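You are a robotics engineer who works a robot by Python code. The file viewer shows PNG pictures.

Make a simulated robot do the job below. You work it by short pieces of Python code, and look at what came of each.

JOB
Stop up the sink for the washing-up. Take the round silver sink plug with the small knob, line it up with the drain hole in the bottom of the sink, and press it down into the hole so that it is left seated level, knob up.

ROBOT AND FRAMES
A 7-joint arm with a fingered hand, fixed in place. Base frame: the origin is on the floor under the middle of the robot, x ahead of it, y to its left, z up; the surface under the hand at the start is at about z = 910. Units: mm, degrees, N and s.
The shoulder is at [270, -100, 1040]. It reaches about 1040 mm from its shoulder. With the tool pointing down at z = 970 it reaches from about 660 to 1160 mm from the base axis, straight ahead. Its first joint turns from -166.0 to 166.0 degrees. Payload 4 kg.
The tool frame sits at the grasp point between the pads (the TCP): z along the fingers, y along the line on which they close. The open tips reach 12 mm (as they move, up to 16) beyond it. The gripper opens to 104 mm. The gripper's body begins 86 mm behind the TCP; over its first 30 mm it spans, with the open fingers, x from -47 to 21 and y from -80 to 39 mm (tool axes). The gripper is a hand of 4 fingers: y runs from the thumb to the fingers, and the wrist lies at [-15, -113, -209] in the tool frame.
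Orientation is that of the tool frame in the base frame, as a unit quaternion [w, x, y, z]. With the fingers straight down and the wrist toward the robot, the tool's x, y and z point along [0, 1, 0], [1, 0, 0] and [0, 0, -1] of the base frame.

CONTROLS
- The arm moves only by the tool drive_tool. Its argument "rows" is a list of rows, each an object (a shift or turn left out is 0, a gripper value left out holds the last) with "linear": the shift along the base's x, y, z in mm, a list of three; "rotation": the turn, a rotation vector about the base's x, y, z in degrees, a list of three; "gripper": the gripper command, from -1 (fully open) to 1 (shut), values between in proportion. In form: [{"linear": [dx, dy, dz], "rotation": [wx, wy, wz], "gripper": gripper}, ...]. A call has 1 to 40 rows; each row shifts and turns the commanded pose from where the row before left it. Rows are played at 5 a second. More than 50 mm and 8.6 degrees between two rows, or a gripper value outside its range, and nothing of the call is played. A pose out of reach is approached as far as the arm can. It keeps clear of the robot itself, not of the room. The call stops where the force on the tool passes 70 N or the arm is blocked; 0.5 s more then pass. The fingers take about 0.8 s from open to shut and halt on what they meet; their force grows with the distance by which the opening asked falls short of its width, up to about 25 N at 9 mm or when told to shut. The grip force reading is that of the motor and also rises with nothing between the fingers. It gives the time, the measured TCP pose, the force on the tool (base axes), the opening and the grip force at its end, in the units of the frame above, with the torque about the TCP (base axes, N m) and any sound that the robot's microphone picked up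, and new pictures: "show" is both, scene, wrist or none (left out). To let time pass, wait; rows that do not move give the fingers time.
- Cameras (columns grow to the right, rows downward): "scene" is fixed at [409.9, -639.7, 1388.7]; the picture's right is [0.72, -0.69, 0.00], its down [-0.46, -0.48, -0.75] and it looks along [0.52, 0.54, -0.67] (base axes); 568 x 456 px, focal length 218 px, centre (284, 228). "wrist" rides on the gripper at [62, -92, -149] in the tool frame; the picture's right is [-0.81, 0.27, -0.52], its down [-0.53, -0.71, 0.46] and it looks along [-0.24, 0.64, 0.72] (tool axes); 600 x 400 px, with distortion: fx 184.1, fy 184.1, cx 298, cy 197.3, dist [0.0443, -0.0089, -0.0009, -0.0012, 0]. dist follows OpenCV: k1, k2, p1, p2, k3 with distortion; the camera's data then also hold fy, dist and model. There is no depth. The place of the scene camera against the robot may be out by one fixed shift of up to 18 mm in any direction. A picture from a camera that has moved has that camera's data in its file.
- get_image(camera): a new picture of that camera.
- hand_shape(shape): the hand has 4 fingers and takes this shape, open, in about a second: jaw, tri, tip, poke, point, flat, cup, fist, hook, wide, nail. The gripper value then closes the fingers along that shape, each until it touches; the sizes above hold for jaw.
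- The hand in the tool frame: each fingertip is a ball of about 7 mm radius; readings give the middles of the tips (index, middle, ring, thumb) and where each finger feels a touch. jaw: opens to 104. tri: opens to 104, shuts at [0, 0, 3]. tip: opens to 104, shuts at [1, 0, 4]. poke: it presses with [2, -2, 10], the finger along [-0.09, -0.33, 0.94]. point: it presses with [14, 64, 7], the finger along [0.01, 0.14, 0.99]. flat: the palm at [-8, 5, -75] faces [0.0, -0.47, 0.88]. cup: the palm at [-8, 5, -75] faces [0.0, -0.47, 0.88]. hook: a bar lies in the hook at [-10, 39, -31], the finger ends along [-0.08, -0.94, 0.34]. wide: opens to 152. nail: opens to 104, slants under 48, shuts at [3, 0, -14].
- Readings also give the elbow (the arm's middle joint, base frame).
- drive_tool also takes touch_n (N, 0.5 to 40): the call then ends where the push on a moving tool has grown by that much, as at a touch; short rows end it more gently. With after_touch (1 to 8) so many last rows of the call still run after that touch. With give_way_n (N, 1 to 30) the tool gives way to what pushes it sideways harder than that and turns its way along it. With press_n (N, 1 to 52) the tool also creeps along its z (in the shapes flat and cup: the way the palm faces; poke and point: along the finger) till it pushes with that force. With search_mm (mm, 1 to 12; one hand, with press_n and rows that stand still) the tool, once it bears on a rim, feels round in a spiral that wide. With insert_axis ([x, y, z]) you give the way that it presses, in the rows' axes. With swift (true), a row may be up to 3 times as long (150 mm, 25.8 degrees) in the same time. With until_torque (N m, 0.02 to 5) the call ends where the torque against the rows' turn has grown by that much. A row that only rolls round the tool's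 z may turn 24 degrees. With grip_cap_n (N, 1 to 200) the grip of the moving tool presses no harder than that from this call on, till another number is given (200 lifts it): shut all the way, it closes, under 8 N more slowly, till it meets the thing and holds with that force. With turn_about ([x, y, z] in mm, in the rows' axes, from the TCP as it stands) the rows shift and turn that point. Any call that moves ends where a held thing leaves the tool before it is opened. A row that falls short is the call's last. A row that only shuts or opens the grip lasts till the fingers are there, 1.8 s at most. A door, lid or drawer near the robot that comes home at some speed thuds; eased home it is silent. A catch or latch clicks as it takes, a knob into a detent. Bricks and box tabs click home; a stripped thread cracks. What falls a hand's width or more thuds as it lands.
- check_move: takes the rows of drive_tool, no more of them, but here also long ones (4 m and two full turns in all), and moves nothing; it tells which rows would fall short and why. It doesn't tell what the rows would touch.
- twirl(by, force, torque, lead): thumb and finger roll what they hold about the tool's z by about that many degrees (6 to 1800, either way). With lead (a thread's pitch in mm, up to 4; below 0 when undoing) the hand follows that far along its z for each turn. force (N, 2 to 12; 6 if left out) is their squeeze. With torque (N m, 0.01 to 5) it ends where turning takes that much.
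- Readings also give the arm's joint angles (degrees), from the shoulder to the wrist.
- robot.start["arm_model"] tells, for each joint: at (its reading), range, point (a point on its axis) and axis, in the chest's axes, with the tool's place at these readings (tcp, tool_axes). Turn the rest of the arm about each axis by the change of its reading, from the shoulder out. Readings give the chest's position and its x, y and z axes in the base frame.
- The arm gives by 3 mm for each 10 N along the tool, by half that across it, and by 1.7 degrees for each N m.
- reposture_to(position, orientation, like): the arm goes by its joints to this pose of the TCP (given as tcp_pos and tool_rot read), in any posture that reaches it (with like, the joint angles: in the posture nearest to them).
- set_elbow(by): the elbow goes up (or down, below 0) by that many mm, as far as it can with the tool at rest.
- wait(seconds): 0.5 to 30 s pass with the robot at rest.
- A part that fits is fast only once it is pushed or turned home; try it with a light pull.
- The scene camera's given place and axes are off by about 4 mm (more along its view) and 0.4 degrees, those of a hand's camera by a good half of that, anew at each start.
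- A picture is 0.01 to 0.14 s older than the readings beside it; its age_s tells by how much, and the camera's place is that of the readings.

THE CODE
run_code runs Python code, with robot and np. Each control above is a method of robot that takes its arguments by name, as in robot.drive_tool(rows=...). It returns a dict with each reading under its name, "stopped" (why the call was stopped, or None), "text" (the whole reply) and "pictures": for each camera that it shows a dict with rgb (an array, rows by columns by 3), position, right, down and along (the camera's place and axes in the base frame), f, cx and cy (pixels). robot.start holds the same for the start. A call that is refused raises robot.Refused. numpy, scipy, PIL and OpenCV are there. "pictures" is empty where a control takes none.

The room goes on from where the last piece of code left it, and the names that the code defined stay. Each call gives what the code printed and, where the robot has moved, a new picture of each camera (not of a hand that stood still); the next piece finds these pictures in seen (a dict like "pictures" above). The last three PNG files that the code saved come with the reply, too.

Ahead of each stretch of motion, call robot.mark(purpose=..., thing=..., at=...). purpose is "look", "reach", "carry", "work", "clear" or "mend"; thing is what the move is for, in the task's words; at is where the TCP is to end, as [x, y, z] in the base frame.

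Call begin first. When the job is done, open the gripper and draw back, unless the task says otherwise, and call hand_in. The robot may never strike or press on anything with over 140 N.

Request:
begin()

```text
The code runs in /workdir/runs/start0.
clock: 0.0
tcp_pos: [430.2, -323.3, 1125.2]
tool_rot: [-0.002, 0.707, 0.707, 0.0]
ft_force: [0.3, -0.2, -0.5]
torque: [-0.02, -0.02, -0.02]
finger_gap: 103.4
grip_force: 0.1
shape: jaw
fingertips: [[6.2, 57.4, 4.1], [-10.6, 59.1, 3.3], [-28.0, 58.6, -0.3], [-0.1, -58.7, 1.3]]
joint angles: [3.6, -40.5, -44.2, 135.1, -1.2, 49.0, -46.1]
elbow: [12.9, -109.5, 1380.8]
chest position: [272.5, -1.3, 1038.7]
chest axes: [[1.0, -0.0002, -0.001], [0.0002, 1.0, 0.0012], [0.001, -0.0012, 1.0]]
at 0 s; pictures: scene, wrist
```

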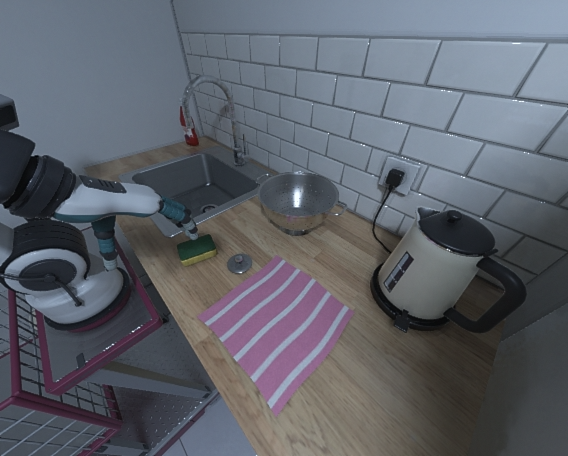

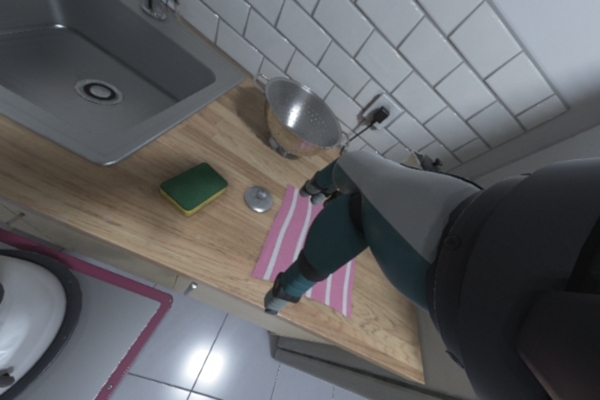

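```python
import numpy as np, cv2
from PIL import Image
print(robot.start.keys())
for k,v in robot.start.items():
    if k!='pictures': print(k,v)
P0=robot.start['pictures']
for c,p in P0.items():
    print(c,{k:v for k,v in p.items() if k!='rgb'})
def crop(p,box,s,name):
    im=Image.fromarray(np.asarray(p['rgb']).astype(np.uint8)).crop(box)
    im=im.resize((im.width*s,im.height*s),Image.BICUBIC); im.save(name)
crop(P0['scene'],(110,130,310,300),5,'a.png')
crop(P0['wrist'],(0,0,340,250),3,'b.png')
crop(P0['scene'],(215,245,265,285),16,'c.png')
```

```text
dict_keys(['stopped', 'text', 'clock', 'tcp_pos', 'tool_rot', 'ft_force', 'torque', 'finger_gap', 'grip_force', 'shape', 'fingertips', 'joint angles', 'elbow', 'chest position', 'chest axes', 'pictures', 'arm_model'])
stopped None
text clock: 0.0
tcp_pos: [430.2, -323.3, 1125.2]
tool_rot: [-0.002, 0.707, 0.707, 0.0]
ft_force: [0.3, -0.2, -0.5]
torque: [-0.02, -0.02, -0.02]
finger_gap: 103.4
grip_force: 0.1
shape: jaw
fingertips: [[6.2, 57.4, 4.1], [-10.6, 59.1, 3.3], [-28.0, 58.6, -0.3], [-0.1, -58.7, 1.3]]
joint angles: [3.6, -40.5, -44.2, 135.1, -1.2, 49.0, -46.1]
elbow: [12.9, -109.5, 1380.8]
chest position: [272.5, -1.3, 1038.7]
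chest axes: [[1.0, -0.0002, -0.001], [0.0002, 1.0, 0.0012], [0.001, -0.0012, 1.0]]
clock 0.0
tcp_pos [430.2, -323.3, 1125.2]
tool_rot [-0.002, 0.707, 0.707, 0.0]
ft_force [0.3, -0.2, -0.5]
torque [-0.02, -0.02, -0.02]
finger_gap 103.4
grip_force 0.1
shape jaw
fingertips [[6.2, 57.4, 4.1], [-10.6, 59.1, 3.3], [-28.0, 58.6, -0.3], [-0.1, -58.7, 1.3]]
joint angles [3.6, -40.5, -44.2, 135.1, -1.2, 49.0, -46.1]
elbow [12.9, -109.5, 1380.8]
chest position [272.5, -1.3, 1038.7]
chest axes [[1.0, -0.0002, -0.001], [0.0002, 1.0, 0.0012], [0.001, -0.0012, 1.0]]
arm_model {'at': [3.6, -40.5, -44.18, 135.05, -1.21, 49.03, -46.13], 'range': [[-164.0, 164.0], [-84.0, 118.0], [-147.0, 147.0], [2.0, 147.0], [-164.0, 164.0], [-115.0, 115.0], [-172.0, 172.0]], 'point': [[-0.9, -99.0, -142.9], [-1.1, -98.8, 1.1], [-83.6, -93.5, 97.7], [-256.2, -110.3, 341.9], [-162.6, -195.4, 351.7], [45.1, -334.6, 298.5], [87.3, -334.7, 242.7]], 'axis': [[0.001, -0.0012, -1.0], [0.0628, 0.998, -0.0011], [-0.6489, 0.0417, 0.7597], [0.5735, 0.6829, 0.4524], [0.8125, -0.5447, -0.2077], [0.5756, 0.6931, 0.434], [0.6026, -0.0007, -0.7981]], 'slides': [False, False, False, False, False, False, False], 'tcp': [158.8, -319.8, 89.4], 'tool_axes': [[0.0004, 1.0, -0.0006], [1.0, -0.0004, 0.0009], [0.0009, -0.0006, -1.0]]}
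scene {'position': array([ 409.9, -639.7, 1388.7]), 'right': array([ 0.7226, -0.6913,  0.    ]), 'down': array([-0.4607, -0.4816, -0.7455]), 'along': array([ 0.5154,  0.5387, -0.6665]), 'f': 218.3, 'cx': 284.0, 'cy': 228.0, 'age_s': 0.047}
wrist {'position': array([ 340. , -261.5, 1274.6]), 'right': array([ 0.2738, -0.8119,  0.5157]), 'down': array([-0.7143, -0.5307, -0.4563]), 'along': array([ 0.6441, -0.2433, -0.7253]), 'f': 184.1, 'cx': 298.0, 'cy': 197.3, 'fy': 184.1, 'dist': array([ 0.0443, -0.0089, -0.0009, -0.0012,  0.    ]), 'model': 'radial', 'age_s': 0.031}
at 0 s; pictures: a.png, b.png, c.png
```

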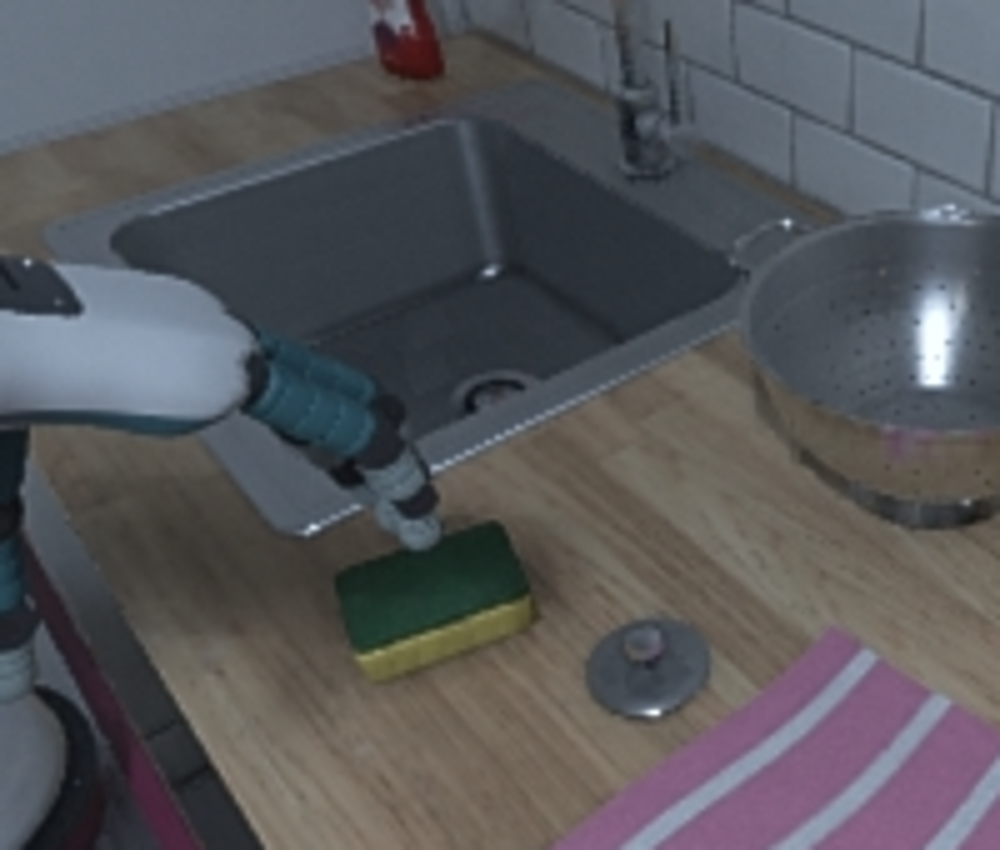

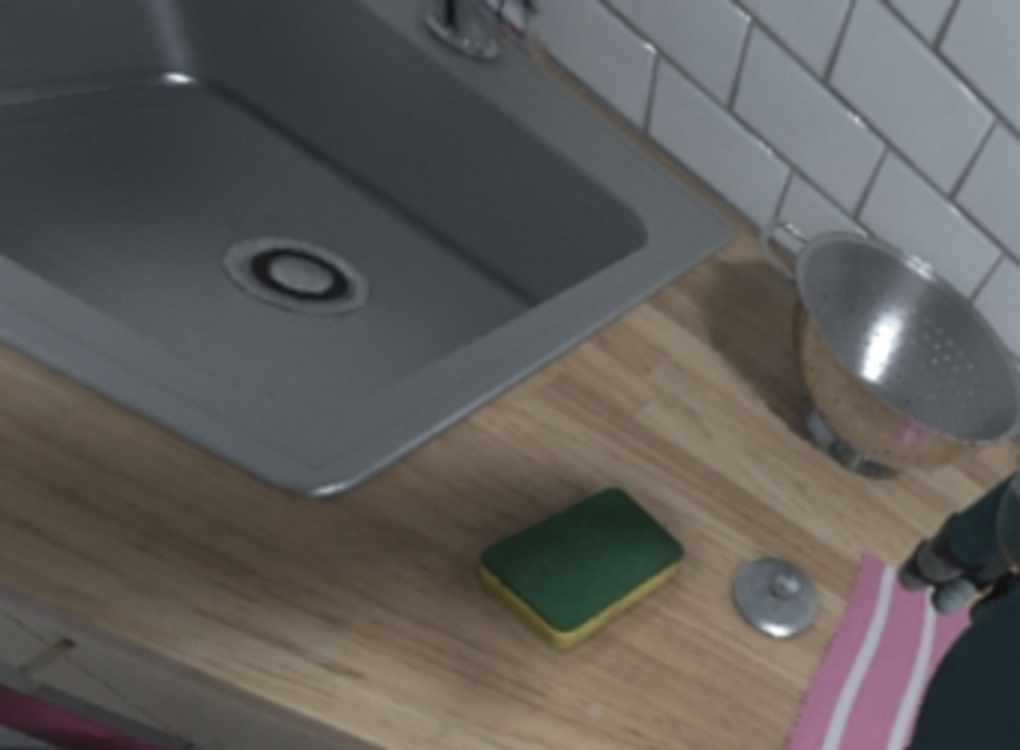

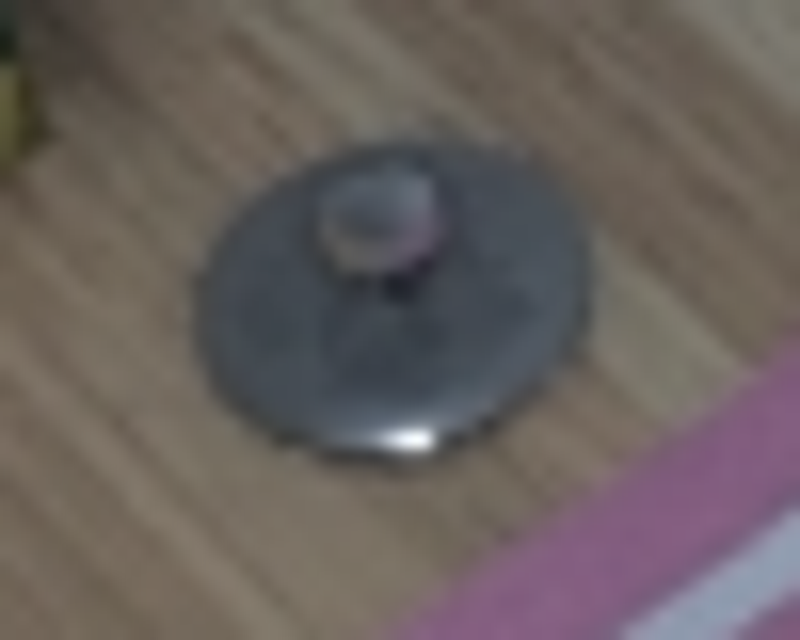

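```python
from scipy.spatial.transform import Rotation as Rot
def ray(p,u,v):
    if 'dist' in p:
        K=np.array([[p['f'],0,p['cx']],[0,p.get('fy',p['f']),p['cy']],[0,0,1.]])
        xy=cv2.undistortPointsIter(np.array([[[u,v]]],float),K,np.array(p['dist']),None,None,(3,100,1e-9))[0,0]
    else:
        xy=np.array([(u-p['cx'])/p['f'],(v-p['cy'])/p['f']])
    d=xy[0]*np.array(p['right'])+xy[1]*np.array(p['down'])+np.array(p['along'])
    return np.array(p['position'],float),d/np.linalg.norm(d)
def onz(p,u,v,z):
    o,d=ray(p,u,v); return o+d*(z-o[2])/d[2]
def proj(p,X):
    X=np.atleast_2d(X)-np.array(p['position'])
    c=np.stack([X@np.array(p['right']),X@np.array(p['down']),X@np.array(p['along'])],1)
    K=np.array([[p['f'],0,p['cx']],[0,p.get('fy',p['f']),p['cy']],[0,0,1.]])
    return cv2.projectPoints(c,np.zeros(3),np.zeros(3),K,np.array(p.get('dist',np.zeros(5)),float))[0][:,0]
def tri(obs):
    A=np.zeros((3,3));b=np.zeros(3);R=[]
    for p,u,v in obs:
        o,d=ray(p,u,v);M=np.eye(3)-np.outer(d,d);A+=M;b+=M@o;R.append((o,M))
    X=np.linalg.solve(A,b)
    return X.round(1),[round(float(np.linalg.norm(M@(X-o))),1) for o,M in R]
S,W=P0['scene'],P0['wrist']
a=lambda x,y:(S,110+(x+.5)/5-.5,130+(y+.5)/5-.5)
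b=lambda x,y:(W,(x+.5)/3-.5,(y+.5)/3-.5)
print('knob',tri([a(644,643),b(785,584)]))
print('disc',tri([a(648,668),b(776,598)]))
print('drain',tri([a(497,397),b(297,275)]))
print('sink corner',tri([a(305,532),b(322,492)]))
print('sink bottom far corner',tri([a(490,270),b(177,79)]))
print('towel corner',tri([a(836,627),b(866,555)]))
print('sponge corner',tri([a(497,520),b(617,488)]),tri([a(357,655),b(560,633)]),tri([a(335,575),b(481,556)]))
print('tap base',tri([a(647,168),b(462,35)]))
for n,q in dict(knob=(a(644,643),b(785,584)),disc=(a(648,668),b(776,598))).items():
    for z in (910,915,920,930): print(n,z,onz(*q[0],z).round(1),onz(*q[1],z).round(1))
for q in [a(110,240),a(465,115),a(745,270),b(645,240),b(320,440),a(45,235),a(530,80),b(737,232)]:
    print(onz(*q,912).round(0))
print(onz(S,215+195/16,245+320/16,915),onz(S,215+595/16,245+270/16,915))
crop(S,(165,60,265,180),8,'a.png')
crop(W,(65,65,135,115),14,'b.png')
crop(W,(235,175,285,225),16,'c.png')
```

```text
knob (array([ 579.4, -290.1,  950.7]), [1.7, 1.7])
disc (array([ 578. , -291.1,  932.1]), [1.9, 1.9])
drain (array([712.9, 174.7, 784.5]), [5.6, 5.6])
sink corner (array([487.9, -66.9, 935.2]), [2.7, 2.7])
sink bottom far corner (array([806. , 342.8, 806.3]), [6.6, 6.6])
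towel corner (array([ 668.3, -339.3,  930.7]), [3.6, 3.6])
sponge corner (array([ 564.9, -170.7,  965.3]), [2.8, 2.8]) (array([ 468. , -201.1,  958.2]), [0.4, 0.4]) (array([ 481.4, -150.8,  967.9]), [1.3, 1.3])
tap base (array([909.5, 179.6, 940.8]), [5.0, 5.0])
knob 910 [ 596.9 -256.3  910. ] [ 607.2 -294.2  910. ]
knob 915 [ 595.  -260.3  915. ] [ 603.5 -293.7  915. ]
knob 920 [ 593.  -264.3  920. ] [ 599.8 -293.3  920. ]
knob 930 [ 589.1 -272.3  930. ] [ 592.5 -292.4  930. ]
disc 910 [ 588.1 -272.8  910. ] [ 591.1 -293.5  910. ]
disc 915 [ 586.2 -276.7  915. ] [ 587.6 -293.1  915. ]
disc 920 [ 584.4 -280.5  920. ] [ 584.2 -292.6  920. ]
disc 930 [ 580.6 -288.2  930. ] [ 577.3 -291.7  930. ]
[523. 452. 912.]
[882. 482. 912.]
[896.  24. 912.]
[865. -20. 912.]
[521. -32. 912.]
[484. 502. 912.]
[983. 520. 912.]
[983. -59. 912.]
[ 558.82228668 -259.1276199   915.        ] [ 614.9644246  -297.70540976  915.        ]
at 0 s; pictures: a.png, b.png, c.png
```

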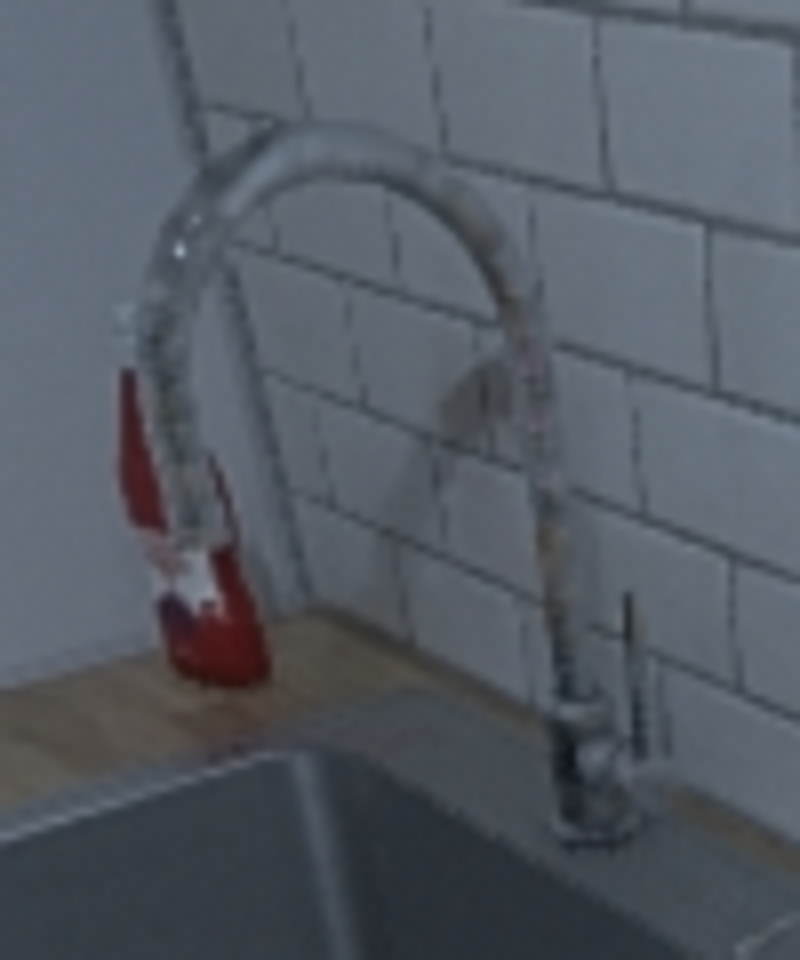

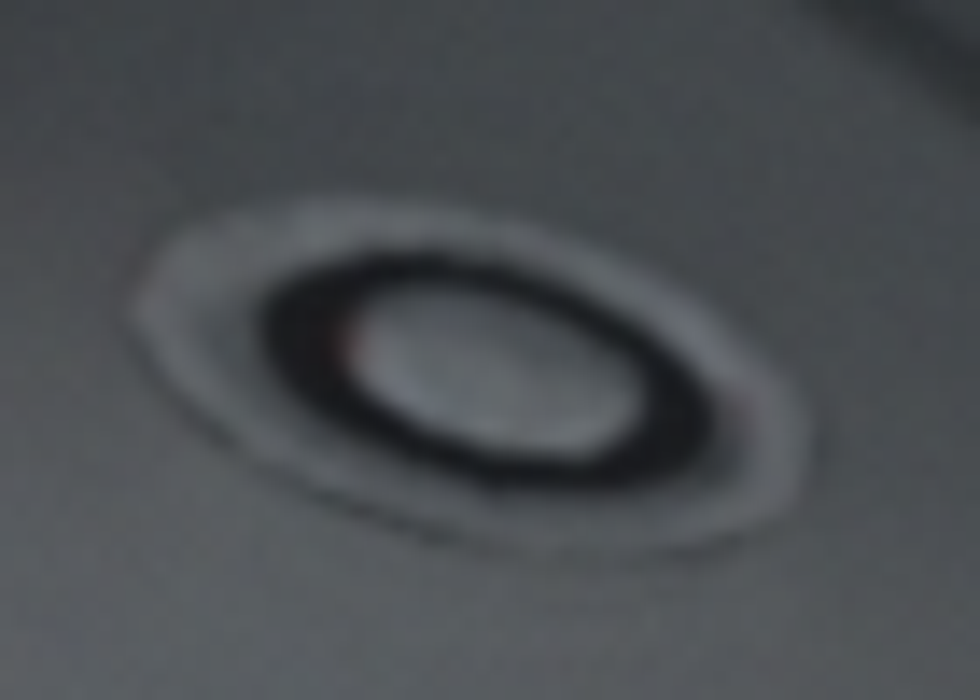

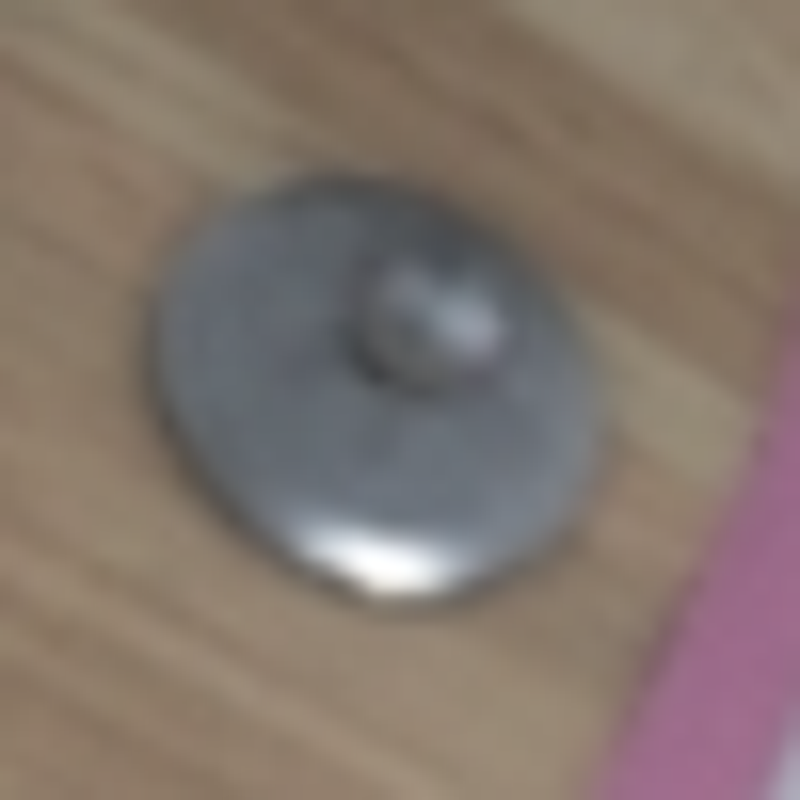

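```python
def ony(p,u,v,y):
    o,d=ray(p,u,v); return o+d*(y-o[1])/d[1]
t=lambda x,y:(S,165+(x+.5)/8-.5,60+(y+.5)/8-.5)
for y in (180,210):
    print(y,[ony(*t(*q),y).round(0).tolist() for q in [(590,830),(530,340),(330,150),(165,340),(200,545)]])
cur=np.array(robot.start['tcp_pos'])
wp=[cur,np.array([585,-292,1010]),np.array([585,-292,945]),np.array([590,-280,1010]),np.array([690,130,1000]),np.array([720,185,860]),np.array([720,185,790])]
r=robot.check_move(rows=[{'linear':(wp[i+1]-wp[i]).tolist()} for i in range(len(wp)-1)])
print(r)
```

```text
180 [[907.0, 180.0, 947.0], [913.0, 180.0, 1192.0], [830.0, 180.0, 1275.0], [739.0, 180.0, 1217.0], [731.0, 180.0, 1138.0]]
210 [[925.0, 210.0, 930.0], [932.0, 210.0, 1185.0], [846.0, 210.0, 1271.0], [752.0, 210.0, 1211.0], [742.0, 210.0, 1129.0]]
{'stopped': None, 'text': 'would fall short: row 4 (row 4: joint 4 at its end (1 is at the shoulder); short by 330.0 mm and 0.0 degrees; another posture of the arm reaches the last pose)\nfingertips at the last pose, as now bent (base frame): [[778.0, 193.0, 790.0], [779.0, 176.0, 789.0], [779.0, 159.0, 793.0], [661.0, 187.0, 791.0]]', 'would fall short': 'row 4 (row 4: joint 4 at its end (1 is at the shoulder); short by 330.0 mm and 0.0 degrees; another posture of the arm reaches the last pose)', 'fingertips at the last pose, as now bent (base frame)': [[778.0, 193.0, 790.0], [779.0, 176.0, 789.0], [779.0, 159.0, 793.0], [661.0, 187.0, 791.0]], 'pictures': {}}
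at 0 s; pictures: scene, wrist
```

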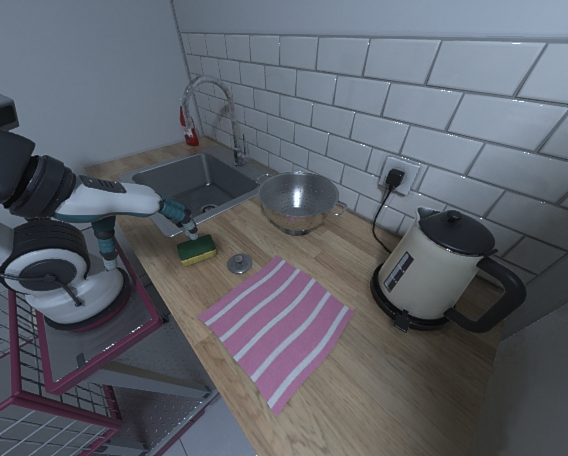

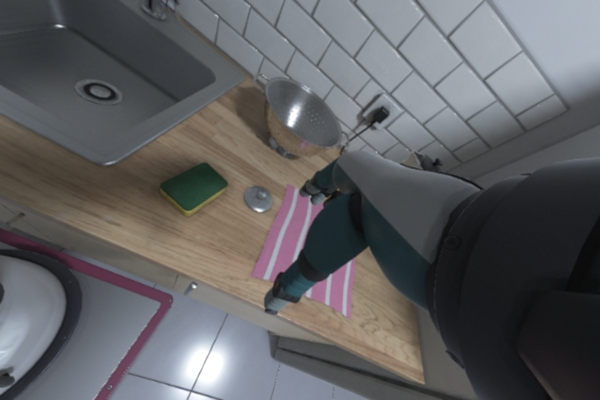

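```python
AM=robot.start['arm_model']; CH=np.array(robot.start['chest position']); CA=np.array(robot.start['chest axes']).T
def fk(q):
    R=np.eye(3);t=np.zeros(3);pts=[];axs=[]
    for i in range(7):
        p=R@np.array(AM['point'][i])+t;ax=R@np.array(AM['axis'][i]);ax/=np.linalg.norm(ax)
        pts.append(CA@p+CH);axs.append(CA@ax)
        Ri=Rot.from_rotvec(np.radians(q[i]-AM['at'][i])*ax).as_matrix()
        R=Ri@R;t=Ri@(t-p)+p
    return np.array(pts),np.array(axs),CA@(R@np.array(AM['tcp'])+t)+CH,CA@R@np.array(AM['tool_axes']).T
q0=np.array(AM['at'])
for q4 in (120,135,140,144,147):
    q=q0.copy();q[3]=q4;p=fk(q)[0];print(q4,np.linalg.norm(p[5]-p[1]).round(0))
print(fk(q0)[0].round(0))
def chk(wp,yaw=None):
    rows=[{'linear':(np.array(wp[i+1])-np.array(wp[i])).tolist(),'rotation':[0,0,0 if yaw is None else yaw[i+1]-yaw[i]]} for i in range(len(wp)-1)]
    return robot.check_move(rows=rows)['text'].split('\n')[0]
base=[cur,[585,-292,1010],[585,-292,945]]
print(chk(base))
print(chk(base+[[590,-290,1000],[650,-180,1030],[680,-60,1030],[700,60,1000],[720,185,860],[720,185,790]]))
print(chk(base+[[590,-290,1000],[630,-180,1060],[660,-60,1060],[690,60,1010],[720,185,860],[720,185,790]]))
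print(chk(base+[[590,-290,1000],[650,-180,1030],[680,-60,1030],[700,60,1000],[720,185,860],[720,185,790]],[0,0,0,0,5,15,25,30,30]))
# colander
print('colander',tri([a(950,212),b(920,265)]), onz(*a(748,320),1030).round(0), onz(*b(800,270),1030).round(0), onz(*a(930,520),915).round(0), onz(*b(850,460),915).round(0))
print('handle',tri([a(733,258),b(766,240)]))
```

```text
120 471.0
135 383.0
140 352.0
144 327.0
147 307.0
[[ 271. -100.  896.]
 [ 271. -100. 1040.]
 [ 189.  -95. 1136.]
 [  17. -112. 1381.]
 [ 110. -197. 1390.]
 [ 318. -336. 1337.]
 [ 360. -336. 1281.]]
every row is in reach
every row is in reach
every row is in reach
every row is in reach
colander (array([ 851. , -245. , 1074.7]), [7.1, 7.1]) [ 740. -187. 1030.] [ 789. -173. 1030.] [ 784. -301.  915.] [ 774. -289.  915.]
handle (array([ 760.8, -149. , 1047.4]), [0.7, 0.7])
at 0 s; pictures: scene, wrist
```

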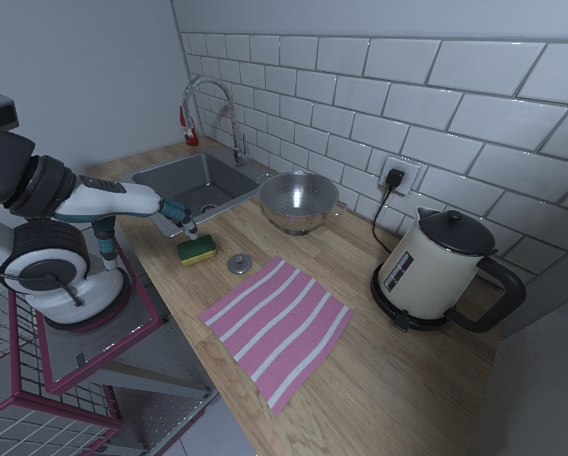

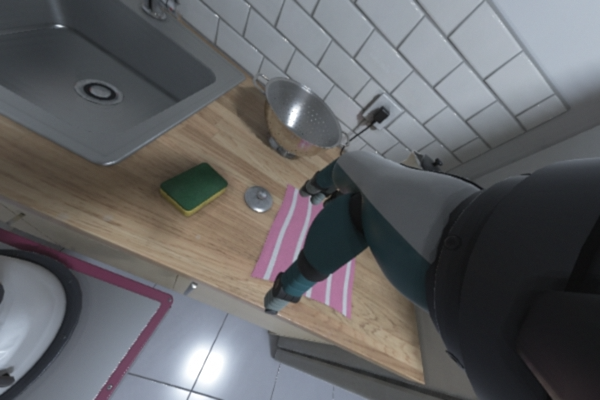

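```python
def smooth(pts,step=35,grip=None,rot=None,ease=True):
    from scipy.interpolate import PchipInterpolator
    pts=np.array(pts,float)
    s=np.r_[0,np.cumsum(np.linalg.norm(np.diff(pts,axis=0),axis=1))]
    f=PchipInterpolator(s,pts)
    n=max(2,int(np.ceil(s[-1]/step*1.3)))
    u=np.linspace(0,1,n+1)
    if ease: u=0.45*u+0.55*(0.5-0.5*np.cos(np.pi*u))
    X=f(u*s[-1]);rows=[]
    for i in range(n):
        r={'linear':(X[i+1]-X[i]).tolist()}
        if grip is not None: r['gripper']=float(grip[0]+(grip[1]-grip[0])*u[i+1])
        if rot is not None: r['rotation']=(np.array(rot)*(u[i+1]-u[i])).tolist()
        rows.append(r)
    return rows
robot.mark(purpose='reach',thing='sink plug',at=[585,-292,945])
r=robot.hand_shape(shape='tri');print(r['text'])
r=robot.drive_tool(rows=smooth([cur,[540,-301,1070],[583,-292,995]],grip=(-1,0.0)),show='both');print(r['text'])
P1=r['pictures'];W1=P1['wrist']
crop(W1,(200,140,380,300),5,'a.png')
crop(P1['scene'],(170,170,310,300),6,'b.png')
```

```text
clock: 0.9
tcp_pos: [430.0, -323.1, 1125.7]
tool_rot: [-0.002, 0.707, 0.707, 0.001]
ft_force: [0.3, -0.7, 0.1]
torque: [-0.02, -0.03, 0.01]
finger_gap: 102.0
grip_force: 0.0
shape: tri
fingertips: [[10.1, 58.4, 2.6], [-9.5, 58.8, 4.1], [-25.1, -6.8, -50.6], [-0.1, -58.7, 1.3]]
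joint angles: [3.6, -40.5, -44.1, 135.0, -1.2, 49.2, -46.1]
elbow: [12.9, -109.5, 1380.8]
chest position: [272.5, -1.2, 1038.7]
chest axes: [[1.0, 0.0, -0.001], [0.0, 1.0, 0.0012], [0.001, -0.0012, 1.0]]
clock: 3.8
tcp_pos: [580.0, -288.6, 1000.0]
tool_rot: [-0.002, 0.707, 0.707, 0.0]
ft_force: [0.1, -0.2, 0.3]
torque: [0.01, 0.02, 0.02]
finger_gap: 51.5
grip_force: 0.0
shape: tri
fingertips: [[7.9, 32.6, 4.0], [-9.0, 32.7, 3.7], [-25.2, -7.3, -55.0], [0.0, -34.1, 2.9]]
joint angles: [-34.9, -19.9, -70.3, 143.4, 15.2, 14.2, -53.0]
elbow: [181.5, -209.3, 1440.9]
joints allow a turn about the tool's z of: [20.0, -210.0]
chest position: [272.8, -1.4, 1038.7]
chest axes: [[1.0, 0.0, -0.0013], [0.0, 1.0, 0.0013], [0.0013, -0.0013, 1.0]]
at 4 s; pictures: scene, wrist, a.png, b.png
```

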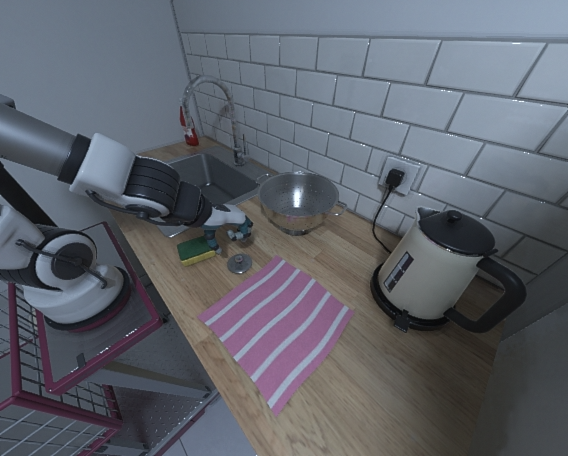

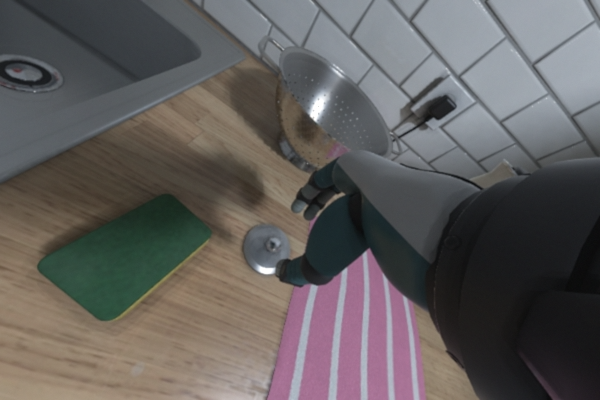

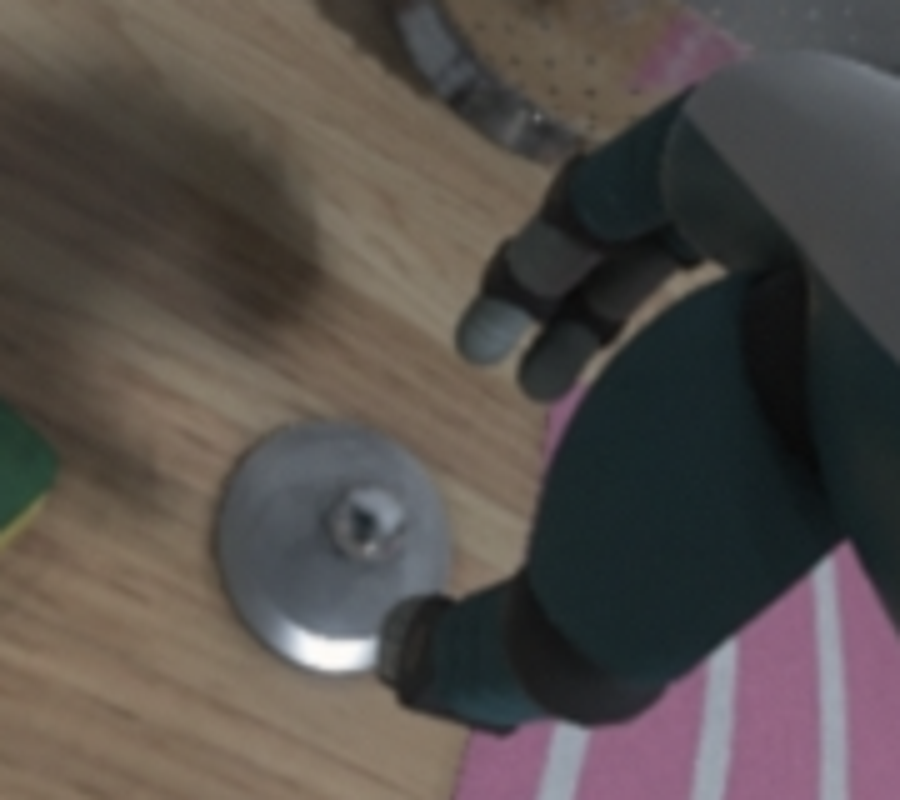

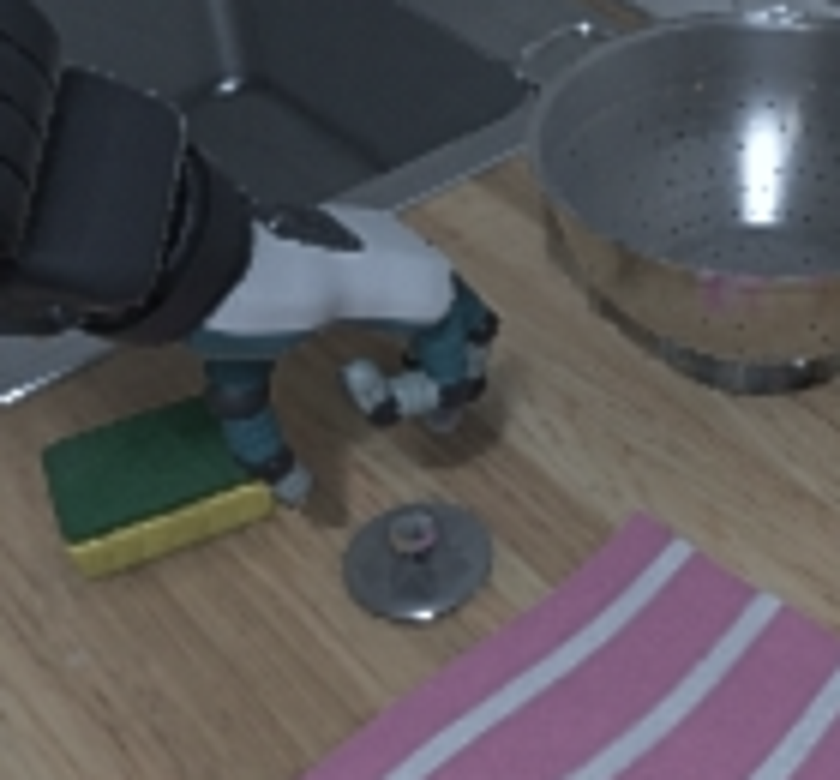

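```python
g=robot.get_image(camera='wrist');print(g['text']);
W1b=g['pictures']['wrist'];print(W1['position'],W1b['position'],seen['wrist']['position'])
def crop2(p,box,s,name,pts=None,gain=1.0):
    im=np.asarray(p['rgb']).astype(np.float32)[box[1]:box[3],box[0]:box[2]]*gain
    im=cv2.resize(im,None,fx=s,fy=s,interpolation=cv2.INTER_CUBIC).clip(0,255).astype(np.uint8).copy()
    if pts is not None:
        for u,v in pts: cv2.circle(im,(int(round((u-box[0]+.5)*s-.5)),int(round((v-box[1]+.5)*s-.5))),2,(255,0,0),-1)
    Image.fromarray(im).save(name)
crop2(W1b,(235,215,305,285),12,'a.png',gain=1.4)
crop2(W1b,(0,40,80,105),12,'b.png',gain=1.6)
```

```text
taken
[ 489.6 -228.9 1149.2] [ 489.6 -228.9 1149.2] [ 489.6 -228.9 1149.2]
at 4 s; pictures: a.png, b.png
```

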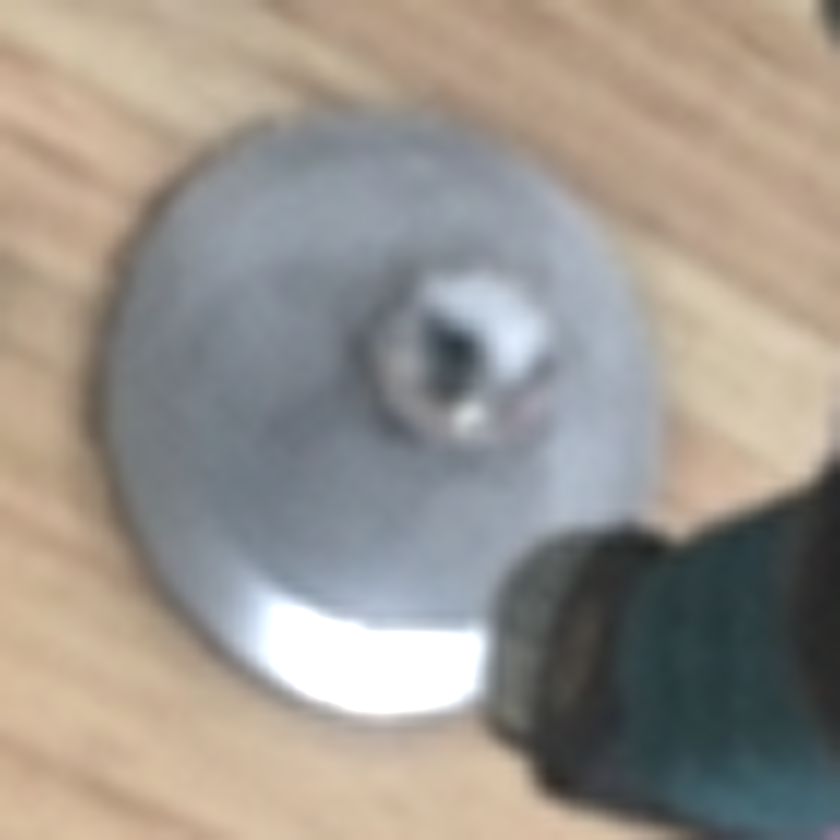

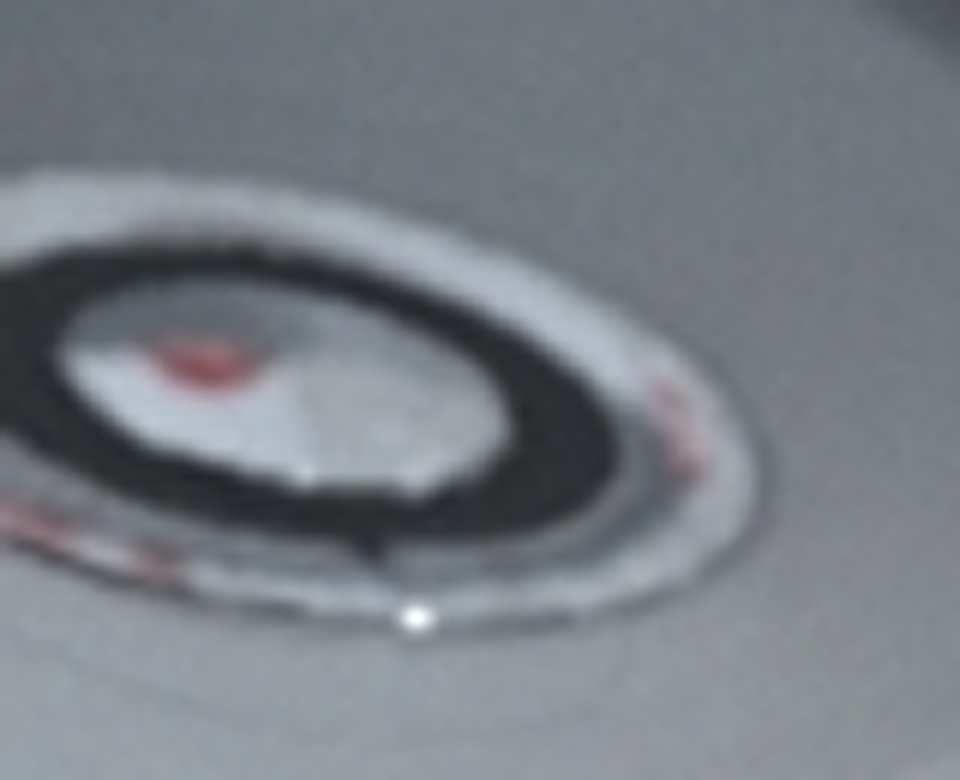

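```python
from scipy.optimize import least_squares
def px(box,s,L): return [(box[0]+(x+.5)/s-.5,box[1]+(y+.5)/s-.5) for x,y in L]
def fitc(obs,x0,fixz=None):
    def res(x):
        z=x[2] if fixz is None else fixz
        out=[]
        th=np.linspace(0,2*np.pi,1440)
        C=np.stack([x[0]+x[3]*np.cos(th),x[1]+x[3]*np.sin(th),np.full_like(th,z)],1)
        for p,L in obs:
            uv=proj(p,C);cen=uv.mean(0)
            for q in L:
                d=np.linalg.norm(uv-q,axis=1);i=d.argmin()
                tv=uv[(i+1)%1439]-uv[(i-1)%1439];n=np.array([tv[1],-tv[0]])/np.linalg.norm(tv)
                out.append(n@(np.array(q)-uv[i]))
        return np.array(out)
    s=least_squares(res,x0,diff_step=None,x_scale=1.0);return s.x.round(1),np.sqrt(np.mean(s.fun**2)).round(2)
d1=px((235,215),12,[(100,400),(130,260),(200,170),(290,115),(380,105),(480,130),(570,190),(640,290),(665,410),(655,490),(460,708),(380,718),(280,690),(180,610),(120,510)])
d0=px((235,175),16,[(152,350),(185,245),(260,185),(345,172),(450,200),(540,270),(595,360),(605,440),(570,530),(490,590),(400,605),(300,575),(210,495),(165,420)])
ds=px((215,245),16,[(195,320),(225,230),(310,160),(430,135),(530,160),(590,240),(585,320),(520,405),(430,455),(340,460),(250,425)])
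print('disc W0+W1',fitc([(W,d0),(W1b,d1)],[585,-292,920,30]))
for z in (915,920,925,930): print(z,fitc([(W,d0)],[585,-292,z,30],z),fitc([(W1b,d1)],[585,-292,z,30],z),fitc([(S,ds)],[585,-292,z,30],z))
k1=px((235,215),12,[(462,358)])[0];k0=px((235,175),16,[(432,325)])[0];ks=px((215,245),16,[(380,220)])[0]
print('knob',tri([(W,*k0),(W1b,*k1)]),tri([(S,*ks),(W1b,*k1)]))
for z in (930,935,940,945,950):print(z,onz(W1b,*k1,z).round(1),onz(W,*k0,z).round(1))
o,d=ray(W1b,*px((235,215),12,[(370,358)])[0]);o,d2=ray(W1b,*px((235,215),12,[(556,358)])[0]);print('knob dia',np.linalg.norm(d-d2)*np.linalg.norm(o-[585,-292,940]))
f0=px((65,65),14,[(130,300),(200,220),(350,192),(520,220),(680,295),(790,390),(815,460),(770,525),(600,560),(420,535),(250,455)])
f1=px((0,40),12,[(60,170),(250,180),(450,230),(620,315),(735,410),(762,480),(720,560),(600,618),(430,635),(250,615),(80,565)])
print('flange',fitc([(W,f0),(W1b,f1)],[720,185,780,45]))
# scene camera check with thumb tip
def T(r):
    q=r['tool_rot'];return np.array(r['tcp_pos']),Rot.from_quat([q[1],q[2],q[3],q[0]]).as_matrix()
tp,Rm=T(r);tips=np.array(r['fingertips'])@Rm.T+tp
print(tips, proj(S,tips),px((170,170),6,[(440,415),(362,380),(292,487)]))
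print(proj(W1b,tips),px((200,140),5,[(490,332),(552,368),(410,635)]))
```

```text
disc W0+W1 (array([ 594.6, -294.5,  908.8,   35. ]), np.float64(0.26))
915 (array([ 589.8, -293.3,  915. ,   34.6]), np.float64(0.18)) (array([ 592. , -293.1,  915. ,   34.1]), np.float64(0.15)) (array([ 587.3, -275.3,  950.1,   35. ]), np.float64(0.25))
920 (array([ 586.4, -292.9,  920. ,   34.1]), np.float64(0.18)) (array([ 589.8, -291.7,  917.8,   33.4]), np.float64(0.15)) (array([ 585.4, -279.1, -209. ,   34.6]), np.float64(0.25))
925 (array([ 582.9, -292.4,  925. ,   33.6]), np.float64(0.18)) (array([ 587.6, -290.3,  925. ,   32.6]), np.float64(0.15)) (array([ 583.5, -283. ,  925. ,   34.2]), np.float64(0.25))
930 (array([ 579.4, -292. ,  929.9,   33.1]), np.float64(0.18)) (array([ 585.4, -289. ,  929.7,   31.9]), np.float64(0.15)) (array([ 581.7, -286.8,  930.1,   33.8]), np.float64(0.25))
knob (array([ 591.5, -293.4,  930.4]), [0.2, 0.2]) (array([ 581.8, -287.8,  949.7]), [0.7, 0.7])
930 [ 591.8 -293.7  930. ] [ 591.6 -293.3  930. ]
935 [ 589.5 -292.2  935. ] [ 587.9 -292.9  935. ]
940 [ 587.1 -290.7  940. ] [ 584.3 -292.4  940. ]
945 [ 584.8 -289.3  945. ] [ 580.6 -291.9  945. ]
950 [ 582.5 -287.8  950. ] [ 577.  -291.5  950. ]
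knob dia 19.0061736082416
flange (array([743.1, 210.2, 736.6,  45.9]), np.float64(0.31))
[[ 612.5885858  -280.6885858   995.93015959]
 [ 612.68936643 -297.58936643  996.18206686]
 [ 572.85551474 -313.95551474 1054.94892358]
 [ 545.8919328  -288.5919328   997.19648675]] [[244.32159029 238.34904092]
 [248.31950701 241.65761596]
 [235.33297377 235.63705528]
 [223.37715177 253.23093718]] [(242.91666666666669, 238.75), (229.91666666666666, 232.91666666666666), (218.25, 250.75)]
[[295.04361842 205.93835152]
 [307.43356624 213.60630214]
 [354.03781586 234.51753311]
 [281.22405205 267.16684474]] [(297.6, 206.0), (310.0, 213.2), (281.6, 266.6)]
at 4 s; pictures: none, as the robot has not moved
```

```python
def avg(cam,n=6):
    ps=[robot.get_image(camera=cam)['pictures'][cam] for _ in range(n)]
    p=dict(ps[-1]);p['rgb']=np.mean([np.asarray(q['rgb'],float) for q in ps],0);return p
S1=avg('scene');W1c=avg('wrist')
crop2(S1,(200,215,270,285),14,'a.png',proj(S1,tips),1.5)
crop2(W1c,(265,185,335,290),9,'b.png',proj(W1c,tips),1.8)
tp0,Rm0=T(robot.start);tips0=np.array(robot.start['fingertips'])@Rm0.T+tp0
crop2(S,(95,205,215,285),8,'c.png',proj(S,tips0),1.5)
# dense counter height from two wrist views
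def ortho(p,z,xs,ys):
    X,Y=np.meshgrid(xs,ys);uv=proj(p,np.stack([X.ravel(),Y.ravel(),np.full(X.size,z)],1)).astype(np.float32)
    g=np.asarray(p['rgb'],np.float32).mean(2)
    return cv2.remap(g,uv[:,0].reshape(X.shape),uv[:,1].reshape(X.shape),cv2.INTER_CUBIC)
def hp(a): return cv2.GaussianBlur(a,(0,0),2)-cv2.GaussianBlur(a,(0,0),8)
for name,xs,ys in [('wood near',np.arange(450,540.),np.arange(-310,-230.)),('wood far',np.arange(640,720.),np.arange(-170,-90.)),('towel',np.arange(470,520.),np.arange(-440,-340.))]:
    sc=[(round(float(np.corrcoef(hp(ortho(W,z,xs,ys)).ravel(),hp(ortho(W1c,z,xs,ys)).ravel())[0,1]),3),int(z)) for z in np.arange(885,930,1.)]
    print(name,sorted(sc)[-3:])
```

```text
wood near [(0.69, 907), (0.716, 906), (0.721, 905)]
wood far [(0.803, 906), (0.805, 907), (0.805, 908)]
towel [(0.301, 916), (0.302, 918), (0.303, 917)]
at 4 s; pictures: a.png, b.png, c.png
```

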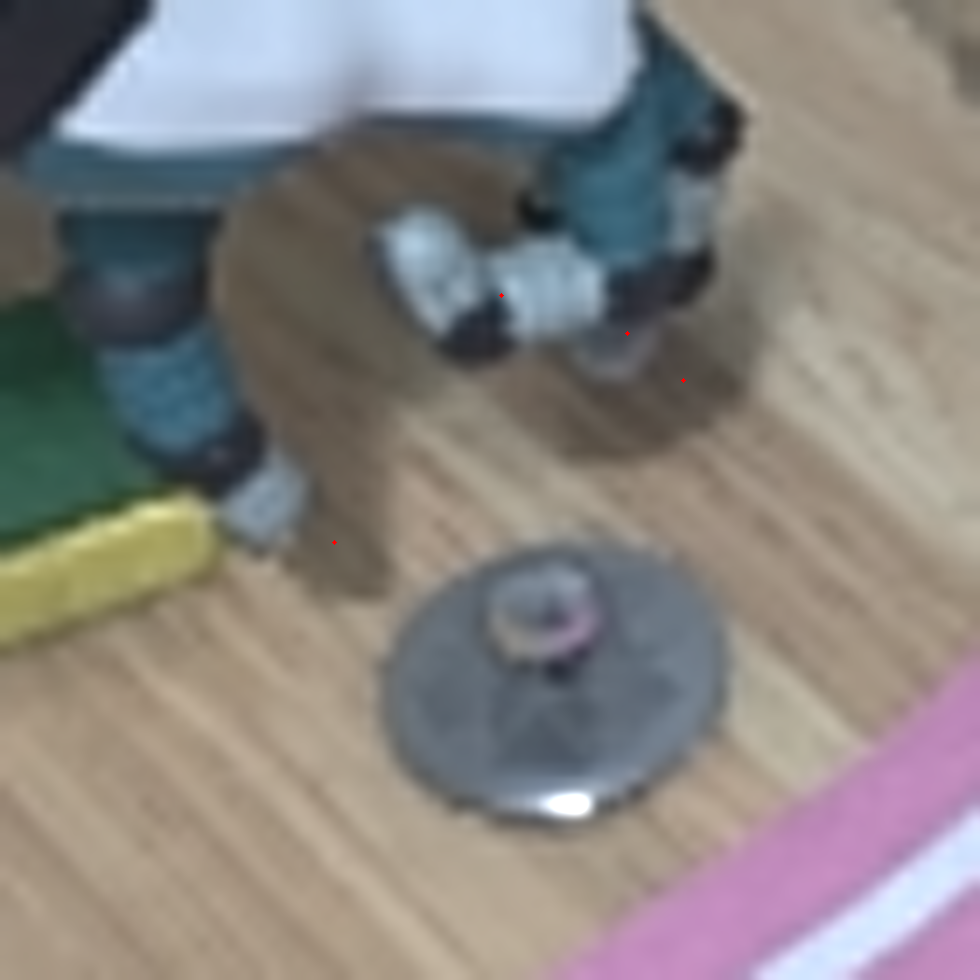

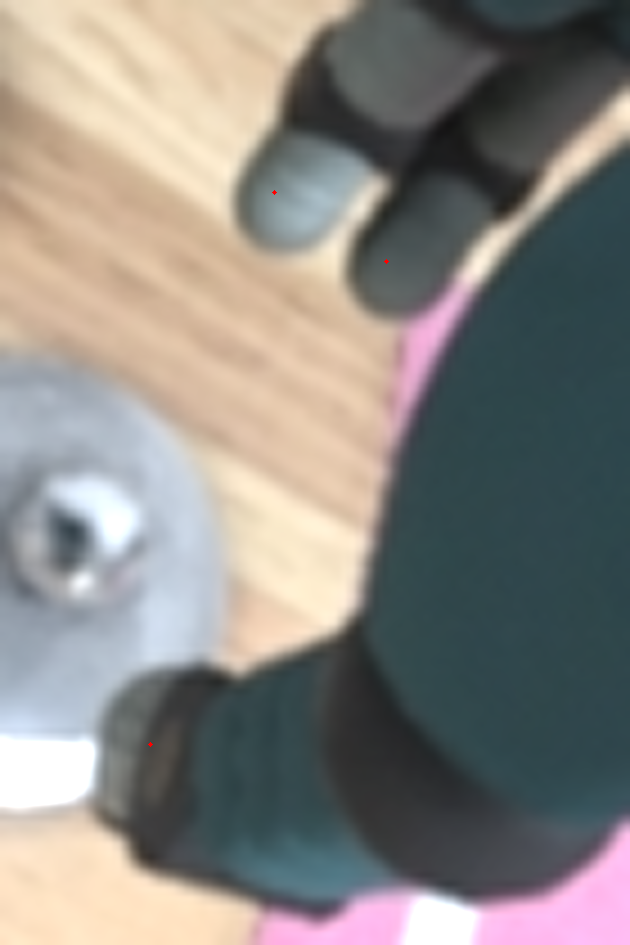

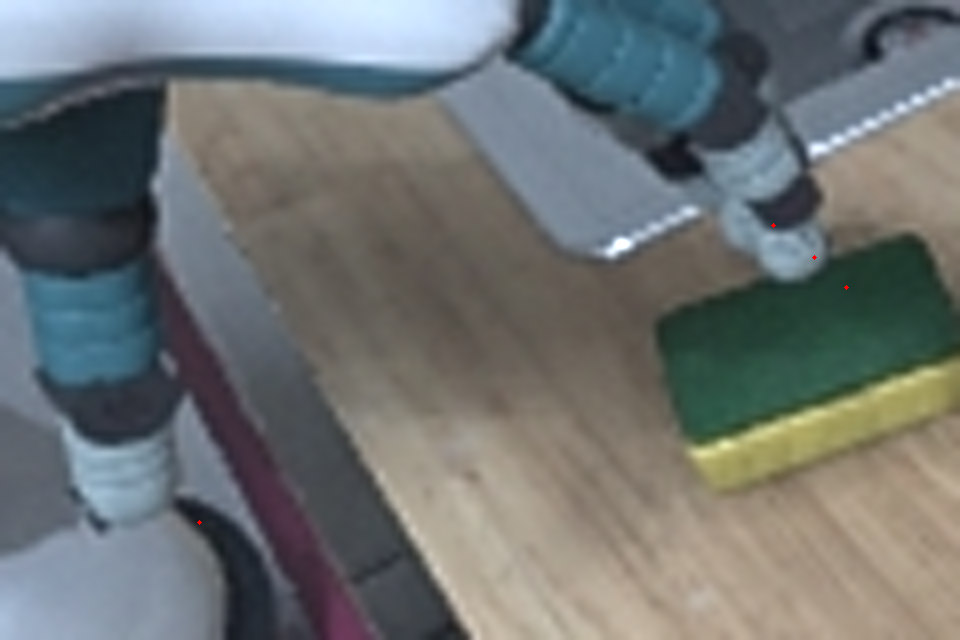

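```python
def corr(p,dt,dr,local):
    p=dict(p);B=np.array([p['right'],p['down'],p['along']]).T
    B2=B@Rot.from_rotvec(np.radians(dr)).as_matrix()
    p['position']=np.array(p['position'])+(B@dt if local else dt)
    p['right'],p['down'],p['along']=B2.T
    return p
def circres(p,L,c,rad):
    P=np.array([onz(p,u,v,c[2]) for u,v in L])
    dirn=P[:,:2]-c[:2];dirn/=np.linalg.norm(dirn,axis=1)[:,None]
    Q=np.c_[c[:2]+rad*dirn,np.full(len(L),c[2])]
    Q2=np.c_[c[:2]+rad*dirn+0.2*np.c_[-dirn[:,1],dirn[:,0]],np.full(len(L),c[2])]
    uv=proj(p,Q);tv=proj(p,Q2)-uv;n=np.c_[tv[:,1],-tv[:,0]];n/=np.linalg.norm(n,axis=1)[:,None]
    return ((np.array(L)-uv)*n).sum(1)
sT=[(tips[3],px((200,215),14,[(264,512)])[0]),(tips[1],px((200,215),14,[(612,342)])[0]),(tips[2],px((200,215),14,[(418,247)])[0]),
    (tips0[3],px((95,205),8,[(125,482)])[0]),(tips0[2],px((95,205),8,[(792,250)])[0]),(tips0[1],px((95,205),8,[(752,222)])[0])]
wT=[(tips[0],px((265,185),9,[(290,198)])[0]),(tips[1],px((265,185),9,[(402,266)])[0]),(tips[3],px((265,185),9,[(155,748)])[0])]
ks1=px((200,215),14,[(545,612)])[0]
pairs=[(a(305,532),b(322,492)),(a(836,627),b(866,555)),(a(357,655),b(560,633)),(a(497,397),b(292,275)),(a(733,258),b(766,240))]
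def unpack(x):
    return corr(S,x[0:3],x[3:6],False),corr(W,x[6:9],x[9:12],True),corr(W1c,x[6:9],x[9:12],True)
def res(x):
    s,w0,w1=unpack(x);o=[x[0:3]/10,x[3:6]/.3,x[6:9]/1.6,x[9:12]/.2]
    w0=dict(w0);w0['position']=w0['position']+x[17:20];o.append(x[17:20]/1.2)
    for X,uv in sT:o.append((proj(s,X)[0]-uv)/0.9)
    for X,uv in wT:o.append((proj(w1,X)[0]-uv)/0.9)
    c=x[12:15];k=np.r_[x[12:14],x[16]]
    o+= [circres(s,ds,c,x[15])/.7,circres(w0,d0,c,x[15])/.7,circres(w1,d1,c,x[15])/.7]
    o+= [(proj(s,k)[0]-ks1)/.4,(proj(w0,k)[0]-k0)/.5,(proj(w1,k)[0]-k1)/.5]
    for i,(A,B) in enumerate(pairs):
        X=x[20+3*i:23+3*i];o+=[(proj(s,X)[0]-A[1:])/1.0,(proj(w0,X)[0]-B[1:])/1.0]
    return np.concatenate(o)
x0=np.r_[np.zeros(12),590,-292,915,34,933,0,0,0,np.concatenate([tri([A,B])[0] for A,B in pairs])]
sol=least_squares(res,x0);x=sol.x
print('scene',x[:6].round(2),'wrist',x[6:12].round(2),'w0',x[17:20].round(1))
print('disc',x[12:16].round(1),'knob z',x[16].round(1));print(x[20:].reshape(-1,3).round(0));print(np.sqrt(np.mean(sol.fun**2)))
print(np.sqrt(np.diag(np.linalg.inv(sol.jac.T@sol.jac)))[12:17].round(1))
XC=x.copy()
```

```text
scene [  5.84 -10.47  -5.92  -0.05   0.1   -0.14] wrist [-1.04 -0.44 -0.22  0.05 -0.05  0.04] w0 [ 1.2 -0.1  0.3]
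disc [ 591.8 -291.7  914.7   34.2] knob z 931.4
[[ 499.  -50.  906.]
 [ 683. -342.  913.]
 [ 478. -196.  935.]
 [ 739.  212.  742.]
 [ 781. -143. 1035.]]
0.4694464343165659
[0.9 0.7 1.7 0.3 1.7]
at 4 s; pictures: none, as the robot has not moved
```

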